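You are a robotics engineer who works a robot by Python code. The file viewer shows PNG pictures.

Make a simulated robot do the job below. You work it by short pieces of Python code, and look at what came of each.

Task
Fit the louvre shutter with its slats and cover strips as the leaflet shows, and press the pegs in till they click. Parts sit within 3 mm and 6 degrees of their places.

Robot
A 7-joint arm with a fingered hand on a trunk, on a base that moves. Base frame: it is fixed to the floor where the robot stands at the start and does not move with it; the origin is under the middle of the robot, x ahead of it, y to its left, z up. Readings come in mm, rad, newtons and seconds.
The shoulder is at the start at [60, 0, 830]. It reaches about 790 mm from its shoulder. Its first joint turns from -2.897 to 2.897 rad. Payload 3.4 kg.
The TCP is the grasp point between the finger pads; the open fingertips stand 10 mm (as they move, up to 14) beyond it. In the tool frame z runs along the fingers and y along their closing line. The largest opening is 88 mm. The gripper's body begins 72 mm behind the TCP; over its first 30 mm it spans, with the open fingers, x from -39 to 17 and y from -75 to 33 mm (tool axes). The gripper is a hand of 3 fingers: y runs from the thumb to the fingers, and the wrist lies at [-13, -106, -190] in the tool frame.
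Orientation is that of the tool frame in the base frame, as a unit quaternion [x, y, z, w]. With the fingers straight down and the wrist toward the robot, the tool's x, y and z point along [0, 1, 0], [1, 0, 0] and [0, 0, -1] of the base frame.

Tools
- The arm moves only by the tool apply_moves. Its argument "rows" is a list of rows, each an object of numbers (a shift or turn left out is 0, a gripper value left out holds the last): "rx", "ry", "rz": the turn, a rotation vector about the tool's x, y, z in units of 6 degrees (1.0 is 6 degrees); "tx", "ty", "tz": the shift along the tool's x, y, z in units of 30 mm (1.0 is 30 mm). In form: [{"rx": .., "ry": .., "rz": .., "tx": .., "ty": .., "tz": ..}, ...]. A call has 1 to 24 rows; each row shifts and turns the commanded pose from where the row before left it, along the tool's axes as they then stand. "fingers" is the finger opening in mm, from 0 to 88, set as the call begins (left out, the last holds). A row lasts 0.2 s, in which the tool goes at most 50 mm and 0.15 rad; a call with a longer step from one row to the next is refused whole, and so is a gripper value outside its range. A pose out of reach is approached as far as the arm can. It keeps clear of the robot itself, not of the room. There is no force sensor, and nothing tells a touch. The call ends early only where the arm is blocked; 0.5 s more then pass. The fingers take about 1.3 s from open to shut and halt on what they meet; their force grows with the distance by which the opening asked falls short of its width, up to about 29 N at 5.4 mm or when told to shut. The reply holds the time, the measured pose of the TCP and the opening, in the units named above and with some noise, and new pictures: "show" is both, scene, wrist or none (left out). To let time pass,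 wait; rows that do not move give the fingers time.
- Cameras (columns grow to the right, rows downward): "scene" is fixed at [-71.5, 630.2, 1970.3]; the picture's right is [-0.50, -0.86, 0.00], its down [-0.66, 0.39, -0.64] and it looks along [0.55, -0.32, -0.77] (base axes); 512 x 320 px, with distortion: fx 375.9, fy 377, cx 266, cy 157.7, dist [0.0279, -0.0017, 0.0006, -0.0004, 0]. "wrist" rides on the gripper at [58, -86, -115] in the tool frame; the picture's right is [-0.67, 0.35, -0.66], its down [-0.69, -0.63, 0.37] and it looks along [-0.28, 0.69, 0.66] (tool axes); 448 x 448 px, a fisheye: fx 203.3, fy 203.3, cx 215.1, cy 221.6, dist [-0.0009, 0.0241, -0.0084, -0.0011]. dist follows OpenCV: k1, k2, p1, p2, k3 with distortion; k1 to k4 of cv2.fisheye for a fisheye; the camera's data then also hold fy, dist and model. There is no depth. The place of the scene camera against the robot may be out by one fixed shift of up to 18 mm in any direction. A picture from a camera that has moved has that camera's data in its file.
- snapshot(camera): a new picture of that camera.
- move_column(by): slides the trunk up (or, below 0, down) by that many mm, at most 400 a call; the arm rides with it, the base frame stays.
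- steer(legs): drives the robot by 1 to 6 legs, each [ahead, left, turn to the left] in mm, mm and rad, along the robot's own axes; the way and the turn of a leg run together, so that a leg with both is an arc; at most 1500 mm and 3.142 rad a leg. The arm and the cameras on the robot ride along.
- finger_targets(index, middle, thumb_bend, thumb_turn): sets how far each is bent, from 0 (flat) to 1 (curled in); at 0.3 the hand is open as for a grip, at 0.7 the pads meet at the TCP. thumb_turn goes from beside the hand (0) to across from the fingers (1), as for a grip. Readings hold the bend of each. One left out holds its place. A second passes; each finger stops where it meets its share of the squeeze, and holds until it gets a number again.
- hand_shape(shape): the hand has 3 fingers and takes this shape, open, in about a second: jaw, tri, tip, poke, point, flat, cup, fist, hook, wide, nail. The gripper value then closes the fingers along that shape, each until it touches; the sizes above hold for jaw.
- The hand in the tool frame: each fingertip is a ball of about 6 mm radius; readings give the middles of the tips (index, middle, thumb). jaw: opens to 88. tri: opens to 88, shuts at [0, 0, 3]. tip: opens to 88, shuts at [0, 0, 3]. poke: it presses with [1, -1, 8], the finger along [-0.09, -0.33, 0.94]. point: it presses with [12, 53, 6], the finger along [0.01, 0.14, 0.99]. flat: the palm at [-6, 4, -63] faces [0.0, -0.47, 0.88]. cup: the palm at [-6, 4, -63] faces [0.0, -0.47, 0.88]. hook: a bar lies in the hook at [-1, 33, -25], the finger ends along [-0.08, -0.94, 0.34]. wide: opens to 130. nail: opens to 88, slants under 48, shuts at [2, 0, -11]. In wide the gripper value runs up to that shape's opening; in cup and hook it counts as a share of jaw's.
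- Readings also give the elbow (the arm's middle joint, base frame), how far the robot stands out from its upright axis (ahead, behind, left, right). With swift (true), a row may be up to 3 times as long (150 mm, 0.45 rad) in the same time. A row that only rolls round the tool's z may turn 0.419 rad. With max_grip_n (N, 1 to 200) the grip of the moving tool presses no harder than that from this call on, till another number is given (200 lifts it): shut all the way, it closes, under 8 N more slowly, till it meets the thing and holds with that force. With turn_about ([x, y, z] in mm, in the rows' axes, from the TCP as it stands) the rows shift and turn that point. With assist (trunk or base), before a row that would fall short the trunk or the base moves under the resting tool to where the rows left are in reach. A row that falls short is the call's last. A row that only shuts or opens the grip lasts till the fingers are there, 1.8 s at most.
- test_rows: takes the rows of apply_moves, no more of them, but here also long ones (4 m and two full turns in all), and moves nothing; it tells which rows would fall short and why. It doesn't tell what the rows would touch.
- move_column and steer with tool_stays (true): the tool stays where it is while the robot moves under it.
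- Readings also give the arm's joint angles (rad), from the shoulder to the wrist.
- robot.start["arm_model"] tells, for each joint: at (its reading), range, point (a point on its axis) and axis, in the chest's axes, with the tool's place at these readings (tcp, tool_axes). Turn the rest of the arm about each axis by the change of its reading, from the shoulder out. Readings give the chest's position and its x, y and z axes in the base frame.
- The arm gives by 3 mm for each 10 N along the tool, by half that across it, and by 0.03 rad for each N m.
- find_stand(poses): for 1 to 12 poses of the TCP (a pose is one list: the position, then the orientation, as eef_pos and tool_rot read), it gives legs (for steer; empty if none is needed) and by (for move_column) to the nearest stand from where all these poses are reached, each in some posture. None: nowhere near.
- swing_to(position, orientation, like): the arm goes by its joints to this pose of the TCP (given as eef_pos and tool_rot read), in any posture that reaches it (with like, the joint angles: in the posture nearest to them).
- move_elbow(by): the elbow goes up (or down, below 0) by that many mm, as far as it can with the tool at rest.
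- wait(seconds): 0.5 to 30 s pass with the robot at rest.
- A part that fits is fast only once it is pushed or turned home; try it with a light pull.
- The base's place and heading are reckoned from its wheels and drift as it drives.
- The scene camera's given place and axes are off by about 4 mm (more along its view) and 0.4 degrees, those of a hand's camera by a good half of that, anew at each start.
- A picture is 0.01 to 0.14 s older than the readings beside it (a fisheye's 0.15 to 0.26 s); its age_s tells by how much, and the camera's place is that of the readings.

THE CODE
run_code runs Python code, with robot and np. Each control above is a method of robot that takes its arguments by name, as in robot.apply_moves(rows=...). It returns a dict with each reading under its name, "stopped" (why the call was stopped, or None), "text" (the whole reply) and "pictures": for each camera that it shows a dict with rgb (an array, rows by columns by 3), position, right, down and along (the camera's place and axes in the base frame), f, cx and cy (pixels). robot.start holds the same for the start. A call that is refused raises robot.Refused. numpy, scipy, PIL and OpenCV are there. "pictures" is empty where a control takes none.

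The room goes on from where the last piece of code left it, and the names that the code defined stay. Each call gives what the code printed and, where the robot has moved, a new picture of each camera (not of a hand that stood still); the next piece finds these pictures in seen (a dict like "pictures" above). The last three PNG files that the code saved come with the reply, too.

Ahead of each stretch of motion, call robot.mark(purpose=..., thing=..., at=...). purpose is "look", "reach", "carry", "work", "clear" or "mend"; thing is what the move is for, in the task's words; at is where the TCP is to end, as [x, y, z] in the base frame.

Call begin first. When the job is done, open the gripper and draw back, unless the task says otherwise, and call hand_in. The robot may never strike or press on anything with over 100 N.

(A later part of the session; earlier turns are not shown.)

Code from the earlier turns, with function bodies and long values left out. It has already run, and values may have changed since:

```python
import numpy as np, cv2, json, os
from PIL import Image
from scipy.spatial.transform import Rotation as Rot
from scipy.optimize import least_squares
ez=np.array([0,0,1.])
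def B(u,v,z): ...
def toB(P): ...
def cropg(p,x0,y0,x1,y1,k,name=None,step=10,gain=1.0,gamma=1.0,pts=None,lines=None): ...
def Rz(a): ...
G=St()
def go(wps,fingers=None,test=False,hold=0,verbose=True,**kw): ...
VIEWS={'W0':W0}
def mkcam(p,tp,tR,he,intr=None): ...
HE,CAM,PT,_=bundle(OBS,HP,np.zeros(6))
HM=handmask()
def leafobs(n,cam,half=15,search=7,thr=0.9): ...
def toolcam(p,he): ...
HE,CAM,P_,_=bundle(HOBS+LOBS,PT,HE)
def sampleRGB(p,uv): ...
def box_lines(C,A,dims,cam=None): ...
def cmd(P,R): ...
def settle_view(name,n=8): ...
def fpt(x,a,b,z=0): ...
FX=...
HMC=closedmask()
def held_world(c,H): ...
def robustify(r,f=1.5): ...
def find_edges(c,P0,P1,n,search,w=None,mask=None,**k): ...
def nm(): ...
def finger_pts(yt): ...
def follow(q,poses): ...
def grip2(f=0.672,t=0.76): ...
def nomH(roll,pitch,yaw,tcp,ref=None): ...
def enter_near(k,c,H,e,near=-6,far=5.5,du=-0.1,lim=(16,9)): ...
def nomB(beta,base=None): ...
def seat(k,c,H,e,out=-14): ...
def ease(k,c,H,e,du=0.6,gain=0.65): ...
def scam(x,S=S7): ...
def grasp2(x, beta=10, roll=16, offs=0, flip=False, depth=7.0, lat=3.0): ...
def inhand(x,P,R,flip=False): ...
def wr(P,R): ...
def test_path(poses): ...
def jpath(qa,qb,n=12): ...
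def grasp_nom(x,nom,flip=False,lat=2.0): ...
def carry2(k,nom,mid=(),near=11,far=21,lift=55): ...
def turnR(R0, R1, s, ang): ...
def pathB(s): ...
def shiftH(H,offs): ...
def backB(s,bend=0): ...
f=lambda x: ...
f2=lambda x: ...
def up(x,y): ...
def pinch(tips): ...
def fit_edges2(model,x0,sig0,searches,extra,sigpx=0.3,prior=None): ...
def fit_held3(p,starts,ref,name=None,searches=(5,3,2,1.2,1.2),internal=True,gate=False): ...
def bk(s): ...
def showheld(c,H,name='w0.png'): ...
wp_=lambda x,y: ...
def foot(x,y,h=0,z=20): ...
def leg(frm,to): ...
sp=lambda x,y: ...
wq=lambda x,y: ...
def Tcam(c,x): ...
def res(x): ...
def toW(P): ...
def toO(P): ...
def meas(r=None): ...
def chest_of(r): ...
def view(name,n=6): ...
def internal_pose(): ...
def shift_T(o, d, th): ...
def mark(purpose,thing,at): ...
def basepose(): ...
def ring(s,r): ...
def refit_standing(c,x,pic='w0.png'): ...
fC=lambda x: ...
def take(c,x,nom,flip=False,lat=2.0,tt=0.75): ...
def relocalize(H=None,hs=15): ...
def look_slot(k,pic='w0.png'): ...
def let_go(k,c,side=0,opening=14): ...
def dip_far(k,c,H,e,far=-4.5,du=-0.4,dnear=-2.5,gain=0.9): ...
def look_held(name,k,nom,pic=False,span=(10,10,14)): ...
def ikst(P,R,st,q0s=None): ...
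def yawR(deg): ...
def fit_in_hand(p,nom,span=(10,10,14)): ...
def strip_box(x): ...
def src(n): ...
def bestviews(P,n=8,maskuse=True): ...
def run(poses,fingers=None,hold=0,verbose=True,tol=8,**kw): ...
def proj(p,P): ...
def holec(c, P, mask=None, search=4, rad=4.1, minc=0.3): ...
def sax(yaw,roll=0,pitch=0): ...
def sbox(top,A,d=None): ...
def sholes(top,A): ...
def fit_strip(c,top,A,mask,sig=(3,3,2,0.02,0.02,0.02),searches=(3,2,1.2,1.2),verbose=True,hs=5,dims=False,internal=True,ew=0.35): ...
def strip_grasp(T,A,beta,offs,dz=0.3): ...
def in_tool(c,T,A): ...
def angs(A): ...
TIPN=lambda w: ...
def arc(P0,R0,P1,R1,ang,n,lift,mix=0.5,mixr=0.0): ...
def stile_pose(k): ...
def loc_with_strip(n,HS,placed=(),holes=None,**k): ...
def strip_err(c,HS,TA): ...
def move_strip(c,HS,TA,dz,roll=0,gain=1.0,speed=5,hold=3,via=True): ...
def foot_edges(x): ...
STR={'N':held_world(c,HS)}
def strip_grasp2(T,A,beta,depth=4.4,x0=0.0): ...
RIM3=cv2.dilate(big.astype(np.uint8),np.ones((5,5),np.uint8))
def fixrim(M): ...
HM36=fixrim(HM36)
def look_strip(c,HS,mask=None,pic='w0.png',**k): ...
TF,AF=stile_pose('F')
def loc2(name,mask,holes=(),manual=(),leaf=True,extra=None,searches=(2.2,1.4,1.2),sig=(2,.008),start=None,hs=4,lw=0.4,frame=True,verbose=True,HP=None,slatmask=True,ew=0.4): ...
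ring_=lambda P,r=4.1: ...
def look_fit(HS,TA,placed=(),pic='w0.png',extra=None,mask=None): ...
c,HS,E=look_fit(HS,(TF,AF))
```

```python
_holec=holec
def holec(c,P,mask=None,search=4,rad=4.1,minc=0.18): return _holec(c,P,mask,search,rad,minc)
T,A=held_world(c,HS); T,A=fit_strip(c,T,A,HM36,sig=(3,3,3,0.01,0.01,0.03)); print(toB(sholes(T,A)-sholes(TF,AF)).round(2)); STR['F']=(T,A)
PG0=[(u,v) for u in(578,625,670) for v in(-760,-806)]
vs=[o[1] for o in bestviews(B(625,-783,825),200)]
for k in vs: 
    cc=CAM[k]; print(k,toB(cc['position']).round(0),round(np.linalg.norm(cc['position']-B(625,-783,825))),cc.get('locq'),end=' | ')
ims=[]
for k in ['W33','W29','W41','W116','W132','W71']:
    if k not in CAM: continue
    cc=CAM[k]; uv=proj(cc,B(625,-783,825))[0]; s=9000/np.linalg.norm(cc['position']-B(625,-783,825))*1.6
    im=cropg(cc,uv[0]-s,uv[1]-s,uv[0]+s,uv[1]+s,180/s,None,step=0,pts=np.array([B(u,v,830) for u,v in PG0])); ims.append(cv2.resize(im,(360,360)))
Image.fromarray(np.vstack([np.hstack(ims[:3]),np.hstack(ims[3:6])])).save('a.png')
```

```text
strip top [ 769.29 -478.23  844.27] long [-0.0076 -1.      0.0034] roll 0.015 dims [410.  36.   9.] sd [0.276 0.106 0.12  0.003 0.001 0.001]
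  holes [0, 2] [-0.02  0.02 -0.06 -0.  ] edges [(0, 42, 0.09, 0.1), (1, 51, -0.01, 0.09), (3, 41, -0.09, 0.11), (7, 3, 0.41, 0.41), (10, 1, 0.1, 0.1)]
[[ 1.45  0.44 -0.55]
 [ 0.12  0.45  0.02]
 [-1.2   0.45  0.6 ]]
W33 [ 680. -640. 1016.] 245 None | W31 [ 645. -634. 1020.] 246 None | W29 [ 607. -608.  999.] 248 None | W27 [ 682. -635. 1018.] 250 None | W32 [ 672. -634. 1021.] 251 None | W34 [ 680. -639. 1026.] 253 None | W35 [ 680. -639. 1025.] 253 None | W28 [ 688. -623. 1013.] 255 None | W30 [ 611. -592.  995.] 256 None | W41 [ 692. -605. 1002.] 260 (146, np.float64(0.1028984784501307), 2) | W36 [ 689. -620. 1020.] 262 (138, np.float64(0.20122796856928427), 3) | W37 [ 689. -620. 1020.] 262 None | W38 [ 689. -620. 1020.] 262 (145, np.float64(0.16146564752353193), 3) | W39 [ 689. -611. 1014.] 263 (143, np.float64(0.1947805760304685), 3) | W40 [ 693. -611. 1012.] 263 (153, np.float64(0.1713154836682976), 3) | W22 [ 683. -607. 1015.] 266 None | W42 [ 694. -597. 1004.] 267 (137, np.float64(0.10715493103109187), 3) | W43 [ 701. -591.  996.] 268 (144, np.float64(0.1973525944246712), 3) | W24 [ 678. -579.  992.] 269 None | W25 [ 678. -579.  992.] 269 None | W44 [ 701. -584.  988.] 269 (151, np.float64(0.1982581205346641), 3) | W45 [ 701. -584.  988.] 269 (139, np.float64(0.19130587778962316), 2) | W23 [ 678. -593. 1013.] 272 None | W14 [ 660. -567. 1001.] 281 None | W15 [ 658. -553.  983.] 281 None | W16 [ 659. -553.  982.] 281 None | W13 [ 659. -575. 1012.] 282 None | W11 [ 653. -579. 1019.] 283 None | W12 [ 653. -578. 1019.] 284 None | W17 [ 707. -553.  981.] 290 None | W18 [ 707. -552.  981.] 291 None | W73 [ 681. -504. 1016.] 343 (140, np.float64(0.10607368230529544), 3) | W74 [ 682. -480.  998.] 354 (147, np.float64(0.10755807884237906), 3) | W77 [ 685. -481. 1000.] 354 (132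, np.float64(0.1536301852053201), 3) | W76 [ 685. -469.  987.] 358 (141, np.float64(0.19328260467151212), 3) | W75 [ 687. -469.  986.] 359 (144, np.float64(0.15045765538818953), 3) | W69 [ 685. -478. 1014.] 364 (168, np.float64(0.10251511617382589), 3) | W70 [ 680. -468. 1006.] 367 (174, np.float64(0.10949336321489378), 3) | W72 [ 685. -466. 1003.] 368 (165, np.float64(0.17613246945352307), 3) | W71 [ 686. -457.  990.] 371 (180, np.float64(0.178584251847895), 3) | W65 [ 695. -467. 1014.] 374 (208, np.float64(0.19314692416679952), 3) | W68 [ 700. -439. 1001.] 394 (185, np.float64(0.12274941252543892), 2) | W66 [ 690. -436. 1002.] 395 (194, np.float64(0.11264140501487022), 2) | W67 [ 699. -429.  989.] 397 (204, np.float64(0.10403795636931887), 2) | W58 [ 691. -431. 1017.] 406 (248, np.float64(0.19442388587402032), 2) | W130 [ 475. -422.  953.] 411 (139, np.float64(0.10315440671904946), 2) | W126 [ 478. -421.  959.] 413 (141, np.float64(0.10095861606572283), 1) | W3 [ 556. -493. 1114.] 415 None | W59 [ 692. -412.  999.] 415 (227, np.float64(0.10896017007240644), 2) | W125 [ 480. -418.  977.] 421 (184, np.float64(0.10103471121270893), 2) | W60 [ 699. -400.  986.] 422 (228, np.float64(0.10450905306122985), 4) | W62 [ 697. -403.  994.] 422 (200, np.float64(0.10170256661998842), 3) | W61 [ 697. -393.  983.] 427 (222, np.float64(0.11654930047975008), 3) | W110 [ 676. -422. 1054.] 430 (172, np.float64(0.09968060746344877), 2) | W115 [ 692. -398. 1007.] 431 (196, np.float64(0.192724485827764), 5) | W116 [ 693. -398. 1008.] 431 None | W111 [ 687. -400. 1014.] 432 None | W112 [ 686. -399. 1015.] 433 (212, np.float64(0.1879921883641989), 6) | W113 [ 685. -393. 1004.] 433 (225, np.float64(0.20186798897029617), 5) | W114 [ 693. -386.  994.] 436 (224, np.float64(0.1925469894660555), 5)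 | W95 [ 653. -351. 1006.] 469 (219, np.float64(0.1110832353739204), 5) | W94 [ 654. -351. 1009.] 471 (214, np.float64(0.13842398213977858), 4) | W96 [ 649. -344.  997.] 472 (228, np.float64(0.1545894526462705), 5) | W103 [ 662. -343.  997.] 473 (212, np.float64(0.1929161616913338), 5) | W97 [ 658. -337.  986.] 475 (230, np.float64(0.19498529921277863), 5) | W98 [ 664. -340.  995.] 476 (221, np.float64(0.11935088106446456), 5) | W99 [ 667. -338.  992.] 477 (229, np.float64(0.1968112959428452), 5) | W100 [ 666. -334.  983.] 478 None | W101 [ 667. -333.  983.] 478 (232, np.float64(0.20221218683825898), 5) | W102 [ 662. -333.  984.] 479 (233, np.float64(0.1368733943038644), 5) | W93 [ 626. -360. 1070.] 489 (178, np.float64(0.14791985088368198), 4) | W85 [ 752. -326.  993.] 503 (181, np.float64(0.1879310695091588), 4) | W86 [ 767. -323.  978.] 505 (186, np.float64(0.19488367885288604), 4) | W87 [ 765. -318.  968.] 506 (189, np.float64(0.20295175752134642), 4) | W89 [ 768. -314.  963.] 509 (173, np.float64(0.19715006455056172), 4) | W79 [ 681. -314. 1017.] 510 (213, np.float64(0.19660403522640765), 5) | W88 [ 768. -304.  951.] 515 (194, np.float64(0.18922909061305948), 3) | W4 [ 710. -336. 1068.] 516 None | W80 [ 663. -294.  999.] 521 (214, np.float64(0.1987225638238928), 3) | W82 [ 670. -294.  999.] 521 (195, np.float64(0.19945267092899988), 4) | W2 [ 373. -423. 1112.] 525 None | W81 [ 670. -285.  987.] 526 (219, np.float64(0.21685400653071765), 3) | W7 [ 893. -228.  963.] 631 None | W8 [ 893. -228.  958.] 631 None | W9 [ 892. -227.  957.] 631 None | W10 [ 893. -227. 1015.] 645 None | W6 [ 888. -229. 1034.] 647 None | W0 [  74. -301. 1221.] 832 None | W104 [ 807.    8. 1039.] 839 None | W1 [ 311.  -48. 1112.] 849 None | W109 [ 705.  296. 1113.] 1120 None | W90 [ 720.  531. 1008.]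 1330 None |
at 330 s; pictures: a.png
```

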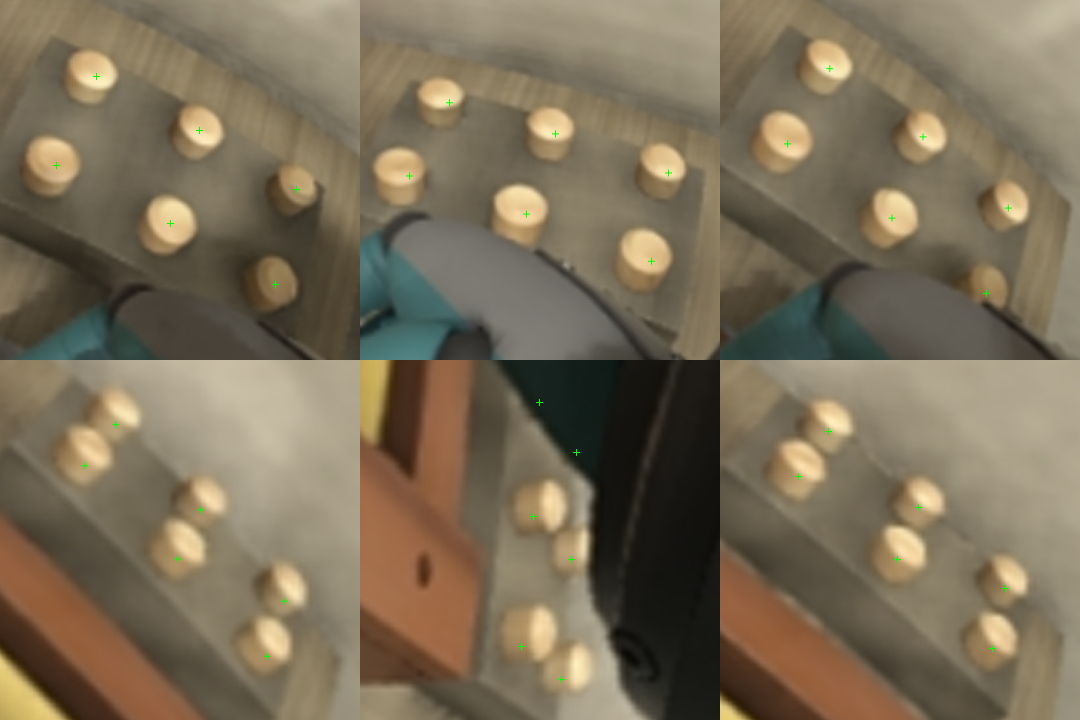

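```python
TT=np.linspace(0,2*np.pi,48,endpoint=False)
def circ(C,ax,r):
    a=np.cross(ax,[1.,0.2,0.1]); a/=np.linalg.norm(a); b=np.cross(ax,a); return C+r*(np.cos(TT)[:,None]*a+np.sin(TT)[:,None]*b)
def cylpts(top,ax,r,h): return np.vstack([circ(top,ax,r),circ(top-ax*h,ax,r)])
def sil_obs(c,Pts,search,mask=None,wv=(0.8,0.3,-0.6),ming=5,step=2.0,sign=True):
    uv=proj(c,Pts); hull=uv[cv2.convexHull(uv.astype(np.float32),returnPoints=False)[:,0]]; hull=np.vstack([hull,hull[:1]])
    L=np.r_[0,np.cumsum(np.linalg.norm(np.diff(hull,axis=0),axis=1))]; n=max(8,int(L[-1]/step)); s=(np.arange(n)+.5)/n*L[-1]
    f=lambda s:np.c_[np.interp(s%L[-1],L,hull[:,0]),np.interp(s%L[-1],L,hull[:,1])]
    p=f(s); t=f(s+0.4)-f(s-0.4); t/=np.linalg.norm(t,axis=1)[:,None]; nr=np.c_[t[:,1],-t[:,0]]; nr*=np.sign(((p-uv.mean(0))*nr).sum(1))[:,None]
    d=np.arange(-search-1,search+1.01,0.1); I=sampleRGB(c,p[:,None]+d[None,:,None]*nr[:,None]); Gd=I[:,:-10]-I[:,10:]; dd=d[5:-5]; out=[]
    g_=Gd@np.array(wv) if sign else np.linalg.norm(Gd,axis=2)/1.73
    ui=np.clip(np.round(p).astype(int),0,447)
    for i in range(n):
        if mask is not None and mask[ui[i,1],ui[i,0]]: continue
        g=g_[i]; pk=np.where((g[1:-1]>=g[:-2])&(g[1:-1]>g[2:])&(np.abs(dd[1:-1])<=search)&(g[1:-1]>ming))[0]+1
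        if len(pk)==0: continue
        j=pk[np.argmax(g[pk]*np.exp(-0.5*(dd[pk]/(search*0.9))**2))]; out.append((*(p[i]+dd[j]*nr[i]),*nr[i]))
    return np.array(out).reshape(-1,4)
def sil_res(c,Pts,o,sh=(0,0)):
    uv=proj(c,Pts)+sh; return (uv@o[:,2:].T).max(0)-(o[:,:2]*o[:,2:]).sum(1)
vs=['W36','W38','W41','W43','W44','W71','W74','W115','W130','W125']
HMp=HMC|RIM3 if 'HMC' in globals() else HM
x=np.r_[np.array(PG0,float).ravel()+np.tile([2,0],6),832,9,11,np.zeros(2*len(vs))]
def pegP(x,i): return cylpts(B(x[2*i],x[2*i+1],x[12]),ez,x[13],x[14])
def shifted(c,s): q=dict(c); q['cx']=c['cx']+s[0]; q['cy']=c['cy']+s[1]; return q
for se in(3,2,1.5,1.2):
    obs=[]
    for j,k in enumerate(vs):
        q=shifted(CAM[k],x[15+2*j:17+2*j]); mk=HMp.copy()
        for i in np.argsort([np.linalg.norm(B(x[2*i],x[2*i+1],830)-q['position']) for i in range(6)]):
            o=sil_obs(q,pegP(x,i),se,mk)
            if len(o)>5: obs.append((j,i,o))
            m_=np.zeros((448,448),np.uint8); cv2.fillConvexPoly(m_,cv2.convexHull(np.round(proj(q,pegP(x,i))).astype(np.int32)),1); mk|=cv2.dilate(m_,np.ones((3,3),np.uint8))
    raw=lambda x:np.concatenate([sil_res(CAM[vs[j]],pegP(x,i),o,x[15+2*j:17+2*j]) for j,i,o in obs])
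    s=least_squares(lambda x:np.r_[robustify(raw(x)/0.3,1.2),x[15:]/0.15],x); x=s.x
    print(se,len(raw(x)),np.median(abs(raw(x))).round(2),x[:15].round(2))
print(x[15:].round(2))
xpeg=x.copy(); ims=[]
for k in ['W38','W41','W44','W115','W130','W71']:
    j=vs.index(k); cc=shifted(CAM[k],x[15+2*j:17+2*j]); uv=proj(cc,B(625,-783,825))[0]; s=9000/np.linalg.norm(cc['position']-B(625,-783,825))*1.6
    im=cropg(cc,uv[0]-s,uv[1]-s,uv[0]+s,uv[1]+s,180/s,None,step=0,lines=[pegP(x,i)[a:a+48:3] for i in range(6) for a in(0,48)]); ims.append(cv2.resize(im,(360,360)))
Image.fromarray(np.vstack([np.hstack(ims[:3]),np.hstack(ims[3:6])])).save('a.png')
```

```text
3 876 0.23 [ 581.18 -756.09  581.23 -801.23  626.75 -755.78  626.59 -800.97  671.7  -755.88  671.64 -801.09  839.63    7.7    12.08]
2 896 0.2 [ 581.34 -755.92  581.39 -800.98  626.95 -755.66  626.73 -800.66  671.81 -755.64  671.68 -800.82  839.84    7.89   11.95]
1.5 906 0.2 [ 581.35 -755.92  581.29 -800.96  627.   -755.69  626.71 -800.68  671.8  -755.66  671.69 -800.84  839.85    7.87   11.99]
1.2 890 0.2 [ 581.34 -755.88  581.26 -800.91  626.96 -755.63  626.69 -800.63  671.75 -755.6   671.64 -800.79  839.91    7.83   12.06]
[ 0.17  0.02  0.    0.2  -0.25 -0.    0.02 -0.05 -0.01  0.01  0.06 -0.14 -0.09 -0.14  0.05 -0.14 -0.15  0.13  0.02  0.03]
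at 330 s; pictures: a.png
```

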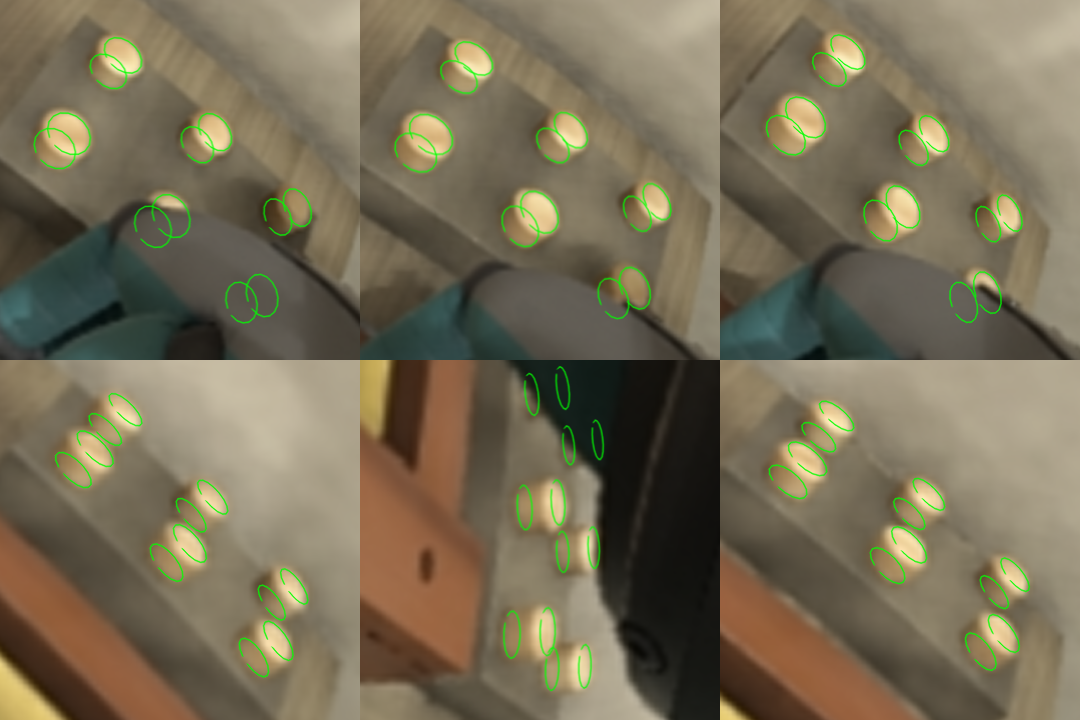

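```python
PEG={i:B(xpeg[2*i],xpeg[2*i+1],839.9) for i in range(6)}; RH,HH=7.9,12.0
PC=np.array([-1.9,1.0,-1.6])   # middle of the head's top in the tool frame when gripped
Rp=yawR(-45)
def peg_grasp(top,R): return top-R@PC
ip=4; Pg=peg_grasp(PEG[ip],Rp); G.off=B(0,-0.5,0.5); G.offR=np.eye(3)
lift=[(G.cp+ez*z,G.cR) for z in(4,11,20)]
poses=lift+arc(lift[-1][0],G.cR,*cmd(Pg+ez*20,Rp),-np.pi/4,13,32,mix=0.8,mixr=0.5)
q=np.array(G.last['joint angles'])
for (q_,e_),(P,R) in list(zip(follow(q,poses),poses))[::2]: print(toB(P).round(0),q_.round(2),round(e_,2),round(np.linalg.norm(wr(P,R)-B(203,-462,917))))
r=test_path(poses)
if 'every row' in r['text']:
    run(lift,verbose=False); mark('reach','peg',Pg)
    r=run(poses[3:],fingers=30,hold=3)
    n=nm(); c=settle_view(n); print(n,r['fingertips'])
    cropg(c,0,0,448,448,2.4,'w0.png',step=20,lines=[cylpts(PEG[i],ez,RH,HH)[a:a+48] for i in range(6) for a in(0,48)]+box_lines(*sbox(*STR['F']),c)+box_lines(*sbox(*STR['N']),c))
```

```text
[ 770. -477.  846.] [-0.74  0.56 -0.35  1.44 -0.21  0.54  0.12] 0.0 477
[ 770. -477.  862.] [-0.74  0.54 -0.34  1.41 -0.21  0.58  0.1 ] 0.0 481
[ 762. -499.  879.] [-0.71  0.51 -0.36  1.41 -0.18  0.63  0.13] 0.0 481
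[ 746. -544.  889.] [-0.65  0.46 -0.39  1.45 -0.15  0.64  0.14] 0.0 475
[ 726. -600.  892.] [-0.56  0.43 -0.42  1.49 -0.09  0.64  0.15] 0.0 469
[ 706. -659.  890.] [-0.45  0.42 -0.45  1.5  -0.02  0.63  0.14] 0.0 466
[ 687. -710.  882.] [-0.34  0.45 -0.46  1.5   0.06  0.61  0.14] 0.0 467
[ 675. -745.  868.] [-0.27  0.48 -0.47  1.5   0.12  0.57  0.15] 0.0 467
16 every row is in reach
fingertips at the last pose, as now bent (base frame): [[945.0, -424.0, 855.0], [940.0, -437.0, 856.0], [889.0, -409.0, 856.0]]
t=334.1 pos=[ 924.2 -411.3  860. ] B=[ 672.5 -755.7  860. ] w=28.1 q=[-0.234, 0.497, -0.456, 1.499, 0.11, 0.557, 0.182] elbow=[520.7, -325.0, 1134.1] stop=None err [ 0.1 -2.7  2.2] [ 0.    -0.002  0.002]
W144 [[4.9, 20.8, 2.7], [-9.2, 20.3, 4.4], [0.5, -21.7, 2.9]]
at 334 s; pictures: scene, wrist, w0.png
```

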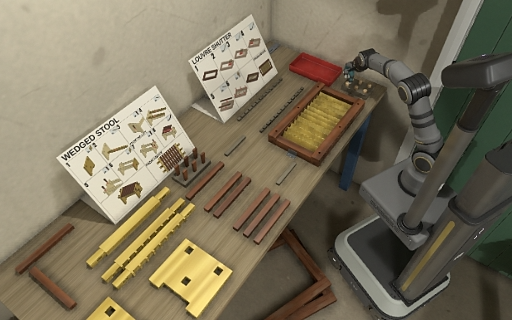

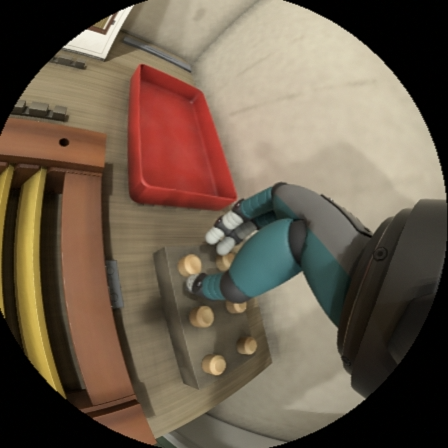

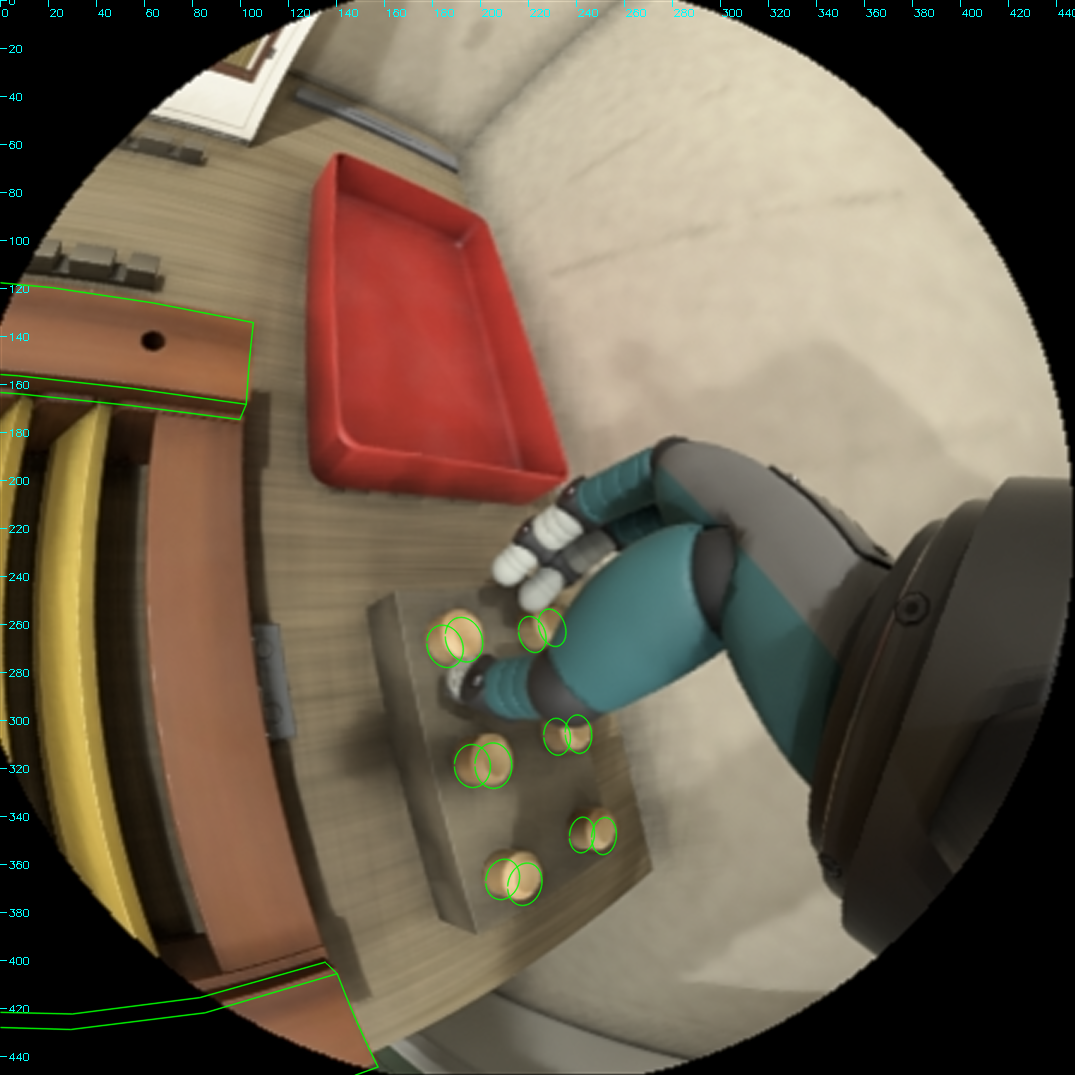

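```python
def hull_mask(c,Pts,grow=1):
    m=np.zeros((448,448),np.uint8); cv2.fillConvexPoly(m,cv2.convexHull(np.round(proj(c,Pts)).astype(np.int32)),1)
    return cv2.dilate(m,np.ones((2*grow+1,2*grow+1),np.uint8)) if grow else m
def finger_mask(tips,grow=2):
    # hand mask for the present opening: fixed body plus the finger chains
    tc=toolcam(VIEWS['W144'],HE); m=np.zeros((448,448),np.uint8); tips=np.array(tips)
    cv2.fillPoly(m,[np.array([(222,268),(232,248),(258,226),(262,205),(270,181),(300,183),(352,208),(372,228),(385,207),(415,195),(448,195),(448,448),(380,410),(350,385),(336,330),(300,276),(272,287),(246,304),(228,302),(218,290)])],1)
    balls=[]; F=finger_pts(tips[:2,1].mean()); balls+=list(F)
    yt=tips[2,1]; th=np.array([[0.3,yt,2.8,6.3],[0.3,yt*0.95-7,-5,7.2],[0.3,yt*0.75-17,-24,9.5],[0,-42,-50,12]])
    for i in range(3): balls+=list(np.linspace(th[i],th[i+1],8))
    for b in balls:
        uv=proj(tc,b[:3])[0]; rp=b[3]/np.linalg.norm(b[:3]-tc['position'])*205
        cv2.circle(m,(int(round(uv[0]*16)),int(round(uv[1]*16))),int(rp*16),1,-1,8,4)
    return (cv2.dilate(m,np.ones((2*grow+1,2*grow+1),np.uint8)) if grow else m)|RIM3
def rails():
    ai,as_,ao,bi,bo=FX[4:9]; E=[]
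    for s in(-1,1): E+=[(fpt(FX,-ai+6,s*bo),fpt(FX,ai-6,s*bo),24,None),(fpt(FX,-ai+6,s*bi),fpt(FX,ai-6,s*bi),24,None)]
    return E
def loc3(name,mask,pegs=(),holes=(),edges=(),leaf=False,searches=(4,2.5,1.5,1.2),sig=(2,.008),verbose=True,start=None):
    p=VIEWS[name]; tp0,tR0=start if start is not None else (p['tp'],p['tR'])
    def cam(x):
        tp=tp0+x[:3]; tR=Rot.from_rotvec(x[3:6]).as_matrix()@tR0; c=mkcam(p,tp,tR,HE); c['tp2']=tp; c['tR2']=tR; return c
    x=np.zeros(6); sg=np.array([sig[0]]*3+[sig[1]]*3); PP=[cylpts(t,ez,RH,HH) for t in pegs]
    lo=[(PT[k],uv,0.25) for _,k,uv,_ in leafobs(name,cam(x),search=8,thr=0.9)] if leaf else []
    for se in searches:
        c=cam(x); mk=mask.copy(); so=[]
        for i in np.argsort([np.linalg.norm(t-c['position']) for t in pegs]):
            o=sil_obs(c,PP[i],se,mk)
            if len(o)>5: so.append((i,o))
            mk|=hull_mask(c,PP[i])
        po=[(P,holec(c,P,mk,search=se+1),s_) for P,s_ in holes]; po=[a for a in po if a[1] is not None]+lo
        Q=[];U=[];N=[]
        for s in edges:
            for f in find_edges(c,*s[:3],min(se,2.5),s[3],mk): Q.append(s[0]+f[0]*(s[1]-s[0])); U.append(f[1]); N.append(f[2])
        Q,U,N=np.array(Q).reshape(-1,3),np.array(U).reshape(-1,2),np.array(N).reshape(-1,2)
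        def raw(x):
            c=cam(x)
            return (((proj(c,Q)-U)*N).sum(1) if len(Q) else np.zeros(0)),(np.concatenate([sil_res(c,PP[i],o) for i,o in so]) if so else np.zeros(0)),((proj(c,[a[0] for a in po])-[a[1] for a in po]) if po else np.zeros((0,2)))
        w=np.array([a[2] for a in po]).reshape(-1,1); f=max(0.8,se/1.5)
        def res(x):
            a,b,d=raw(x); return np.r_[robustify(a/0.4,f),robustify(b/0.35,f*1.2),robustify((d/w).ravel(),3*f),x/sg]
        s=least_squares(res,x,x_scale=sg); x=s.x
    c=cam(x); CAM[name]=c; a,b,d=raw(x); sd=np.sqrt(np.diag(np.linalg.inv(s.jac.T@s.jac))); G.eq=(Q,U,N); md=lambda a:np.median(abs(a)) if len(a) else 0
    if verbose: print('loc',name,'edges %d %.2f sil %d %.2f pts %d %.2f'%(len(a),md(a),len(b),md(b),len(d),md(d)),'d',toB(c['tp2']-p['tp']).round(2),(toB(Rot.from_matrix(c['tR2']@p['tR'].T).as_rotvec())*1e3).round(1),'sd',sd[:3].round(2))
    return c
mk=finger_mask(r['fingertips'])
c=loc3('W144',mk,pegs=list(PEG.values()),edges=rails())
im=cropg(c,100,170,330,400,4.6,None,step=20,lines=[cylpts(PEG[i],ez,RH,HH)[a:a+48] for i in range(6) for a in(0,48)]+[list(e[:2]) for e in rails()])
m=cv2.resize(mk[170:400,100:330],im.shape[:2][::-1],interpolation=0); im[m>0]=(im[m>0]*0.7).astype(np.uint8); Image.fromarray(im).save('w0.png')
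print('peg top in tool',(c['tR2'].T@(PEG[ip]-c['tp2'])).round(2))
```

```text
loc W144 edges 48 0.11 sil 108 0.20 pts 0 0.00 d [-1.22  0.79  1.03] [ 7.5  6.7 -3. ] sd [0.13 0.08 0.18]
peg top in tool [-1.19  0.8  21.54]
at 334 s; pictures: w0.png
```

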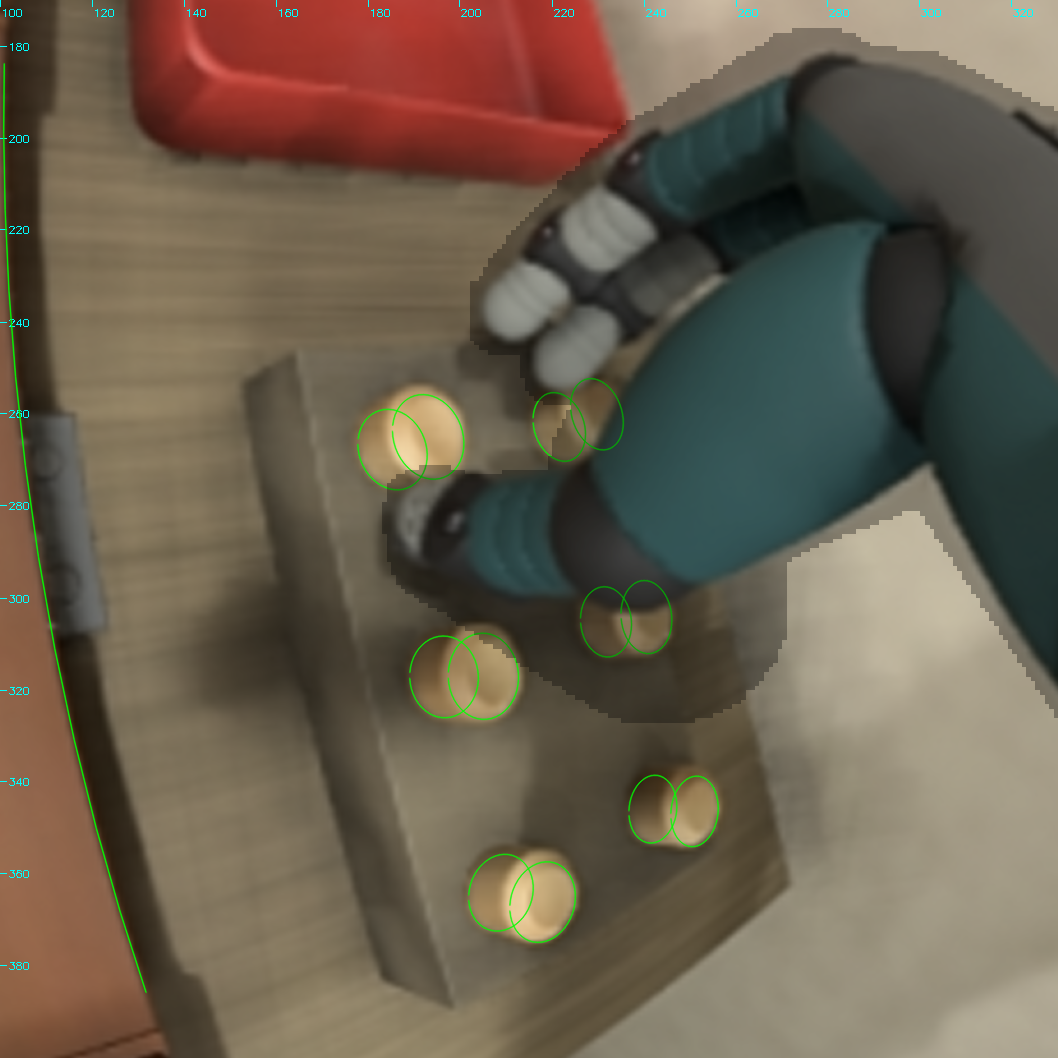

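```python
cropg(c,170,245,240,385,7.5,'a.png',step=10)
vs2=vs+['W144']; x=np.r_[xpeg[:15],np.zeros(2*len(vs2))]; x[13]=8.8; x[14]=10
for se in(2,1.5,1.2):
    obs=[]
    for j,k in enumerate(vs2):
        q=shifted(CAM[k],x[15+2*j:17+2*j]); mk_=(HMp if k!='W144' else mk).copy()
        for i in np.argsort([np.linalg.norm(B(x[2*i],x[2*i+1],830)-q['position']) for i in range(6)]):
            o=sil_obs(q,pegP(x,i),se,mk_,wv=(0.6,0.2,-0.2),ming=4)
            if len(o)>5: obs.append((j,i,o))
            mk_|=hull_mask(q,pegP(x,i))
    raw=lambda x:np.concatenate([sil_res(CAM[vs2[j]],pegP(x,i),o,x[15+2*j:17+2*j]) for j,i,o in obs])
    s=least_squares(lambda x:np.r_[robustify(raw(x)/0.3,1.2),x[15:-2]/0.15,x[-2:]/1.0],x); x=s.x
    print(se,len(raw(x)),np.median(abs(raw(x))).round(2),x[:15].round(2))
print(x[15:].round(2))
cropg(shifted(c,x[-2:]),170,245,240,385,7.5,'b.png',step=10,lines=[pegP(x,i)[a:a+48] for i in range(6) for a in(0,48)])
Image.fromarray(np.hstack([np.array(Image.open('a.png')),np.array(Image.open('b.png'))])).save('c.png')
import os; os.remove('a.png'); os.remove('b.png')
```

```text
2 1030 0.2 [ 581.5  -756.03  581.52 -801.11  626.91 -755.85  626.93 -800.78  671.95 -755.76  671.8  -800.87  839.67    8.06   11.63]
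1.5 1003 0.21 [ 581.45 -755.82  581.35 -800.92  626.84 -755.7   626.79 -800.61  671.79 -755.64  671.66 -800.73  839.91    7.9    11.96]
1.2 988 0.2 [ 581.45 -755.73  581.31 -800.86  626.86 -755.58  626.7  -800.5   671.75 -755.58  671.62 -800.66  840.      7.84   12.06]
[ 0.21  0.03  0.03  0.2  -0.25 -0.01  0.01 -0.06 -0.02  0.01  0.05 -0.13 -0.12 -0.15  0.05 -0.13 -0.16  0.12 -0.02  0.03  0.03  0.04]
at 334 s; pictures: c.png
```

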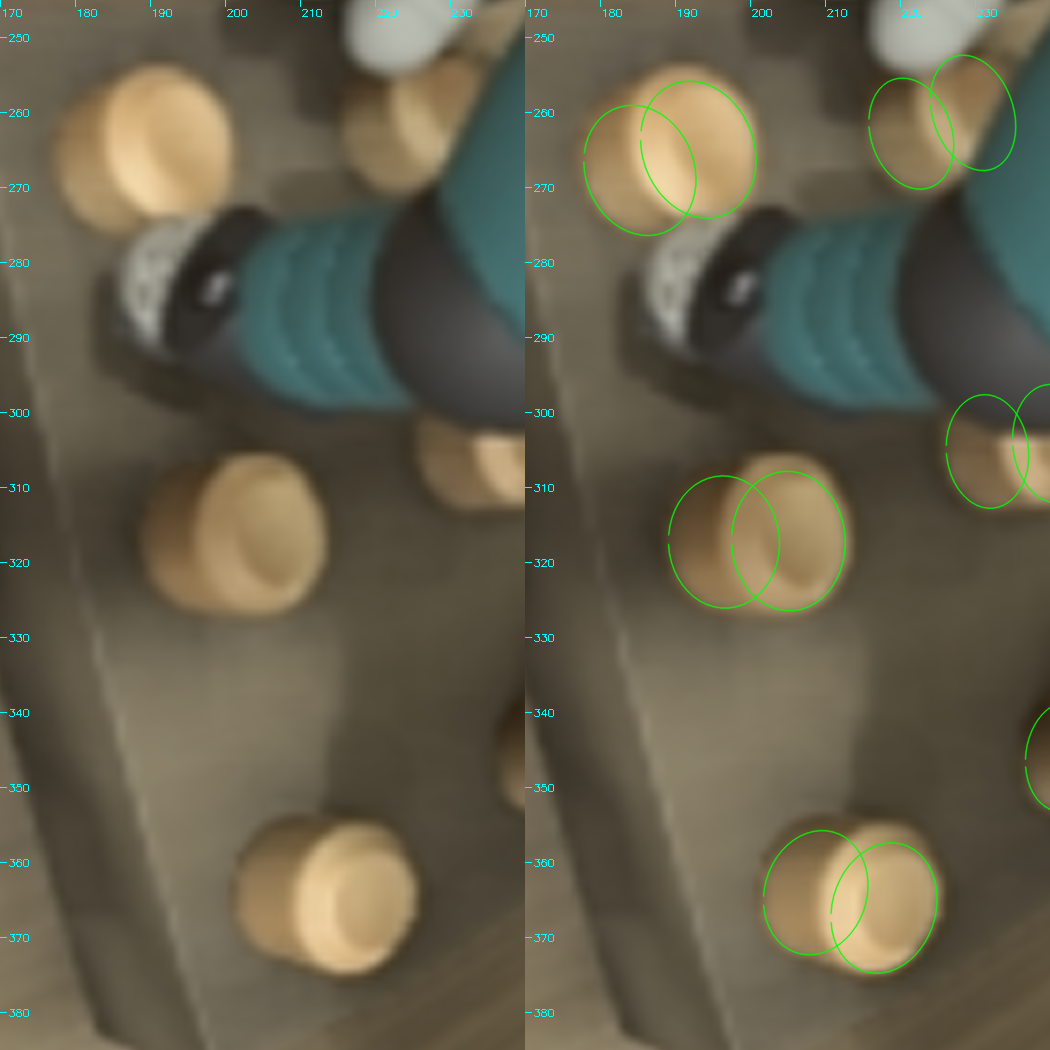

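```python
def headpts(top,ax,d):
    r,hs,hb,rt=d; return np.vstack([circ(top,ax,rt),circ(top-ax*hs,ax,r),circ(top-ax*hb,ax,r)])
def pegP(x,i): return headpts(B(x[2*i],x[2*i+1],x[12]),ez,x[13:17])
x=np.r_[xpeg[:12]+np.tile([0.6,0],6),841,9,3,12,5.5,np.zeros(2*len(vs2))]
for se in(2,1.5,1.2,1.2):
    obs=[]
    for j,k in enumerate(vs2):
        q=shifted(CAM[k],x[17+2*j:19+2*j]); mk_=(HMp if k!='W144' else mk).copy()
        for i in np.argsort([np.linalg.norm(B(x[2*i],x[2*i+1],830)-q['position']) for i in range(6)]):
            o=sil_obs(q,pegP(x,i),se,mk_,wv=(0.7,0.2,-0.4),ming=3)
            if len(o)>5: obs.append((j,i,o))
            mk_|=hull_mask(q,pegP(x,i))
    raw=lambda x:np.concatenate([sil_res(CAM[vs2[j]],pegP(x,i),o,x[17+2*j:19+2*j]) for j,i,o in obs])
    s=least_squares(lambda x:np.r_[robustify(raw(x)/0.3,3),x[17:-2]/0.15,x[-2:]/1.0,(x[16]-5.5)/0.5],x); x=s.x
    print(se,len(raw(x)),np.median(abs(raw(x))).round(2),x[:17].round(2))
print(x[17:].round(2))
cropg(shifted(c,x[-2:]),170,245,240,385,7.5,'b.png',step=10,lines=[pegP(x,i)[a:a+48] for i in range(6) for a in(0,48,96)])
```

```text
2 1037 0.22 [ 581.47 -755.92  581.49 -800.89  626.82 -755.7   626.83 -800.59  671.97 -755.64  671.78 -800.66  840.99    8.13    1.47   12.69    6.38]
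1.5 1014 0.21 [ 581.42 -755.76  581.44 -800.85  626.87 -755.7   626.77 -800.59  671.96 -755.63  671.75 -800.68  840.96    8.07    1.33   12.77    6.41]
1.2 995 0.21 [ 581.47 -755.8   581.38 -800.86  626.9  -755.72  626.71 -800.61  671.92 -755.65  671.73 -800.7   840.98    8.01    1.3    12.88    6.3 ]
1.2 996 0.2 [ 581.48 -755.83  581.36 -800.91  626.9  -755.75  626.65 -800.66  671.9  -755.67  671.72 -800.74  840.98    7.98    1.28   12.93    6.16]
[ 0.18 -0.04 -0.    0.17 -0.26 -0.04  0.   -0.08 -0.02 -0.    0.01 -0.11 -0.14 -0.13  0.06 -0.06 -0.29  0.28 -0.08  0.05  0.08  0.  ]
at 334 s; pictures: b.png
```

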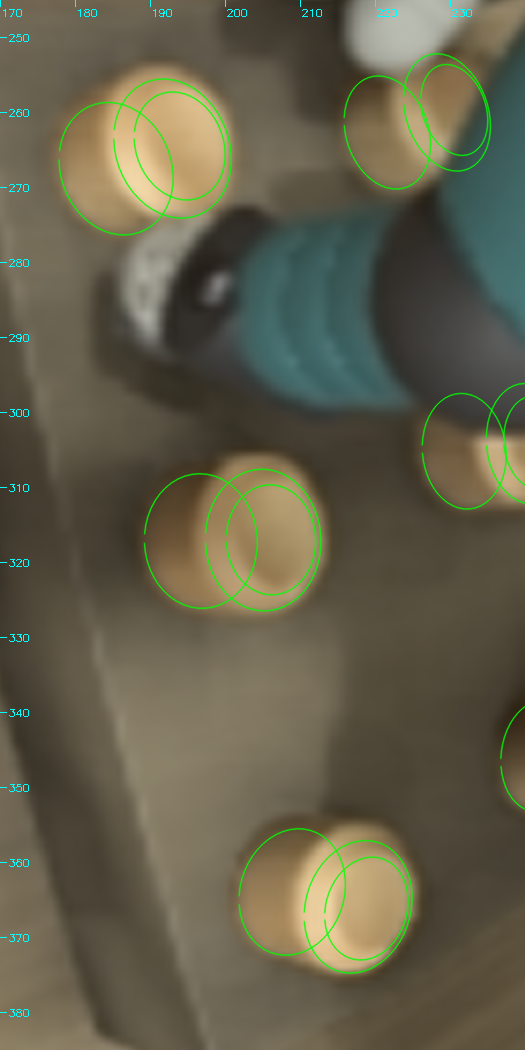

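```python
im=cropg(c,170,245,240,385,7.5,None,step=10)
for j,i,o in obs:
    if vs2[j]=='W144':
        print(i,sil_res(c,pegP(x,i),o,x[-2:]).round(1))
        for p_ in o: cv2.circle(im,(int(round((p_[0]-170)*7.5)),int(round((p_[1]-245)*7.5))),2,(0,0,255),-1)
Image.fromarray(im).save('b.png')
for j,k in enumerate(vs2):
    rr_=np.concatenate([sil_res(CAM[k],pegP(x,i),o,x[17+2*j:19+2*j]) for jj,i,o in obs if jj==j]); print(k,len(rr_),rr_.mean().round(2),rr_.std().round(2))
```

```text
4 [ 0.2 -0.1 -0.4  0.1 -0.  -0.1 -0.2 -0.1  0.  -0.5 -0.  -0.7 -0.8 -0.6  0.4 -1.1  1.  -0.8 -0.8 -0.8 -0.6 -0.3  0.1]
2 [-0.7 -0.4 -0.3 -0.3 -0.2 -0.2 -0.2 -0.3 -0.1 -0.3 -0.2 -0.1 -0.1 -0.1 -0.2 -0.1 -0.5 -0.6 -0.2 -0.1 -0.4  0.  -0.6  0.8 -0.5 -0.7 -0.6]
0 [-0.5 -0.1  0.   0.   0.1  0.1  0.1 -0.1 -0.  -0.  -0.2 -0.2  0.  -0.1  0.  -0.3  0.  -0.3 -0.1 -0.   0.1 -0.2  0.   0.  -1.1  1.   0.3 -0.3 -0.5 -0.6]
5 [-0.2 -0.6 -0.2 -0.3 -0.1 -0.3 -0.5]
1 [-0.4  0.1  0.1  0.4  0.5  0.3 -0.1  0.  -0.1 -0.3  0.  -0.2 -0.1 -0.2  0.   0.6  0.4  0.6  0.2  0.  -0.2 -0.2 -0.4]
W36 86 0.02 0.44
W38 84 0.05 0.45
W41 125 -0.01 0.34
W43 105 -0.01 0.41
W44 109 -0.03 0.39
W71 92 0.12 0.34
W74 101 0.06 0.35
W115 77 0.19 0.26
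W130 45 0.16 0.28
W125 62 0.28 0.37
W144 110 -0.16 0.37
at 334 s; pictures: b.png
```

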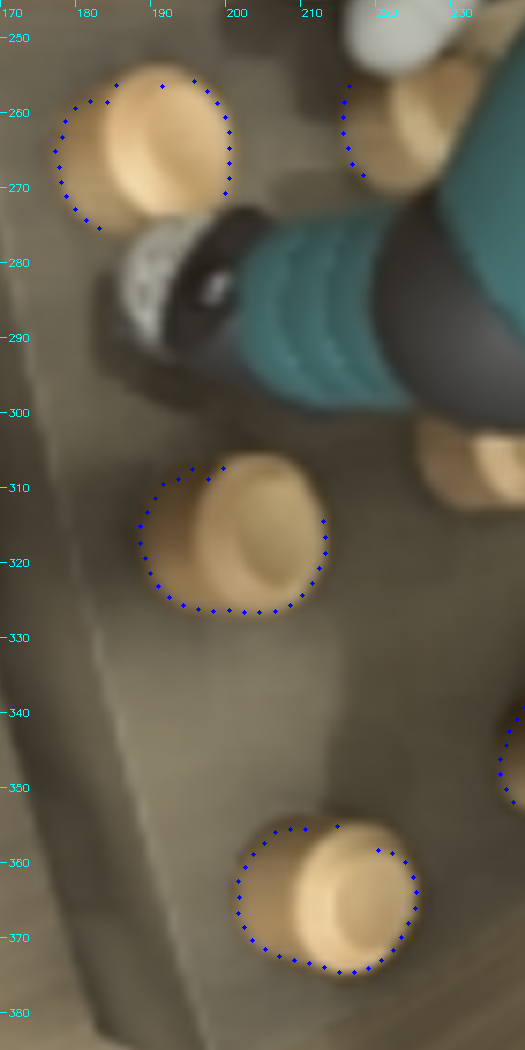

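```python
HD=(8.9,2.5,12.5,5.5)
PEG={i:B(xpeg[2*i]+0.6,xpeg[2*i+1],841.0) for i in range(6)}
def cylpts(top,ax,r=None,h=None): return headpts(top,ax,HD)
_sil=sil_obs
def sil_obs(c,Pts,search,mask=None,wv=(0.6,0.35,0.0),ming=4,**k): return _sil(c,Pts,search,mask,wv,ming,**k)
c=loc3('W144',mk,pegs=list(PEG.values()),edges=rails())
print('peg top in tool',(c['tR2'].T@(PEG[ip]-c['tp2'])).round(2))
PC=np.array([-1.9,0.9,-2.8])
d=PEG[ip]-c['tR2']@PC-c['tp2']; print(toB(d))
d=d+B(0,-0.6,0.6)
r=go([(G.cp+d+ez*8,G.cR,7),(G.cp+d,G.cR,4)],hold=3)
n=nm(); c=settle_view(n); mk=finger_mask(r['fingertips'])
c=loc3(n,mk,pegs=list(PEG.values()),edges=rails())
print('peg top in tool',(c['tR2'].T@(PEG[ip]-c['tp2'])).round(2))
cropg(c,150,200,290,390,5.5,'w0.png',step=20,lines=[cylpts(PEG[i],ez)[a:a+48] for i in range(6) for a in(0,48,96)])
```

```text
loc W144 edges 48 0.21 sil 117 0.24 pts 0 0.00 d [-1.37  0.73  0.38] [ 9.7  5.8 -5.2] sd [0.12 0.08 0.16]
peg top in tool [-0.66  1.29 19.78]
[  1.06416771   0.8197402  -22.57785413]
t=335.8 pos=[ 923.1 -408.4  838. ] B=[ 672.6 -752.6  838. ] w=28.1 q=[-0.232, 0.527, -0.445, 1.531, 0.117, 0.497, 0.187] elbow=[529.2, -324.2, 1128.5] stop=None err [-0.8  0.2  2.2] [ 0.    -0.002  0.002]
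loc W145 edges 48 0.29 sil 108 0.22 pts 0 0.00 d [-0.16 -0.87  0.98] [11.8  6.7 -6. ] sd [0.07 0.07 0.16]
peg top in tool [-2.35  0.71 -3.09]
at 336 s; pictures: scene, wrist, w0.png
```

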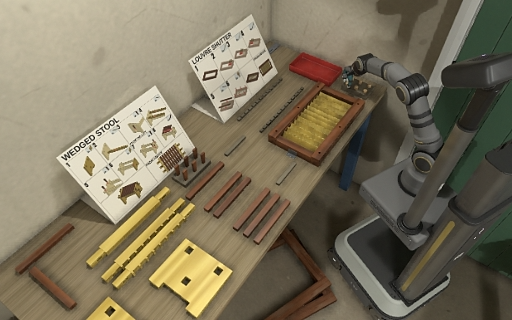

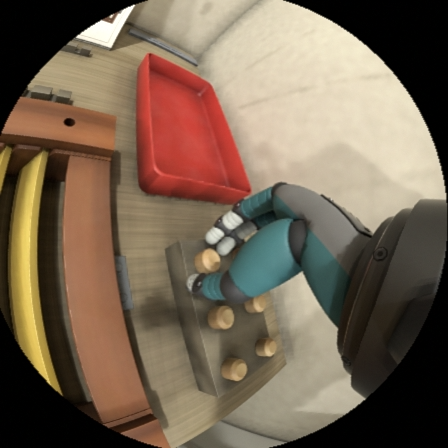

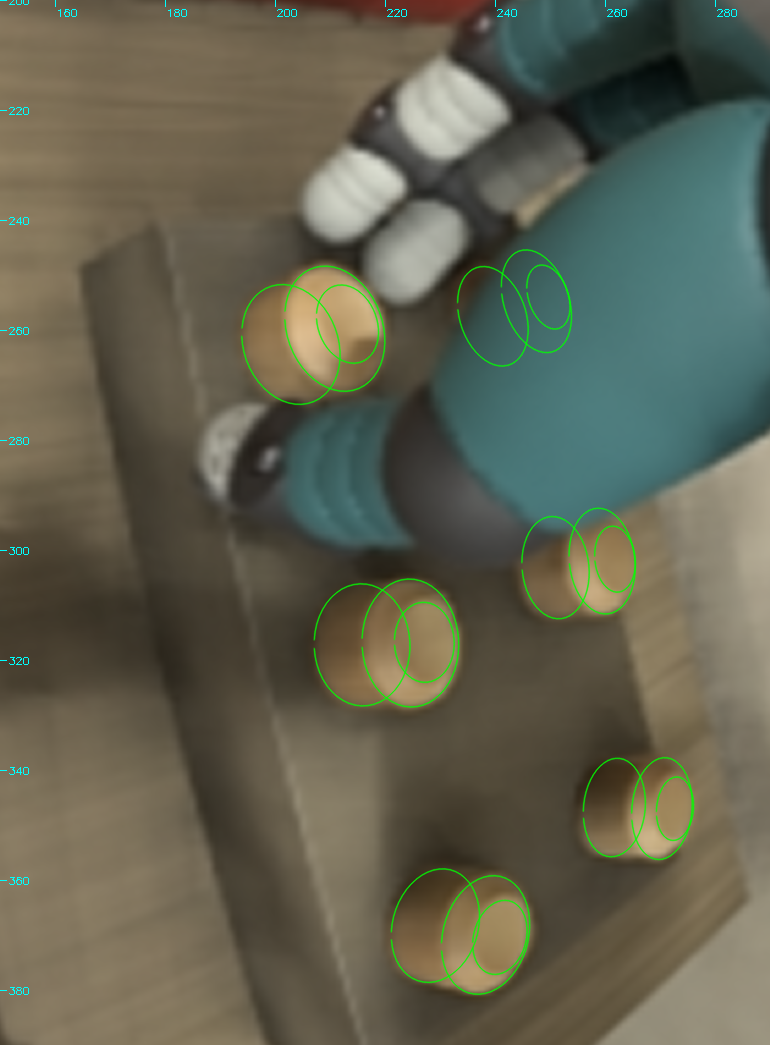

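```python
mark('carry','peg',PT['FM']+B(0,0,19))
r=run([(G.cp,G.cR)],fingers=9,hold=2)
print(r['fingertips'],r['bend'])
n=nm(); c1=settle_view(n)
cropg(c1,160,210,260,310,5,'a.png')
r=go([(G.cp+ez*8,G.cR,4),(G.cp+ez*28,G.cR,7),(G.cp+B(2,4,48),G.cR,10)],hold=3)
print(r['fingertips'],r['bend'])
n=nm(); c=settle_view(n); print(n)
cropg(c,160,210,260,310,5,'b.png')
Image.fromarray(np.hstack([np.array(Image.open('a.png')),np.array(Image.open('b.png'))])).save('c.png'); os.remove('a.png'); os.remove('b.png')
```

```text
t=337.6 pos=[ 926.1 -406.7  839.1] B=[ 676.1 -752.3  839.1] w=7.3 q=[-0.232, 0.529, -0.443, 1.524, 0.119, 0.497, 0.187] elbow=[523.5, -323.0, 1128.2] stop=None err [2.6 0.5 3.3] [-0.001 -0.004  0.002]
[[3.8, 4.4, 1.5], [-8.7, 12.5, 4.6], [5.6, -3.5, 0.6]] [0.71, 0.63, 0.68, 1.0]
t=340.4 pos=[ 924.  -404.2  884. ] B=[ 675.2 -749.2  884. ] w=9.6 q=[-0.251, 0.48, -0.464, 1.443, 0.089, 0.63, 0.206] elbow=[513.0, -327.1, 1132.3] stop=None err [-0.3 -0.4  0.2] [ 0.    -0.002 -0.001]
[[5.1, 10.2, 3.2], [-10.2, 10.6, 3.2], [0.1, -10.7, 1.9]] [0.67, 0.66, 0.66, 1.0]
W147
at 340 s; pictures: scene, wrist, c.png
```

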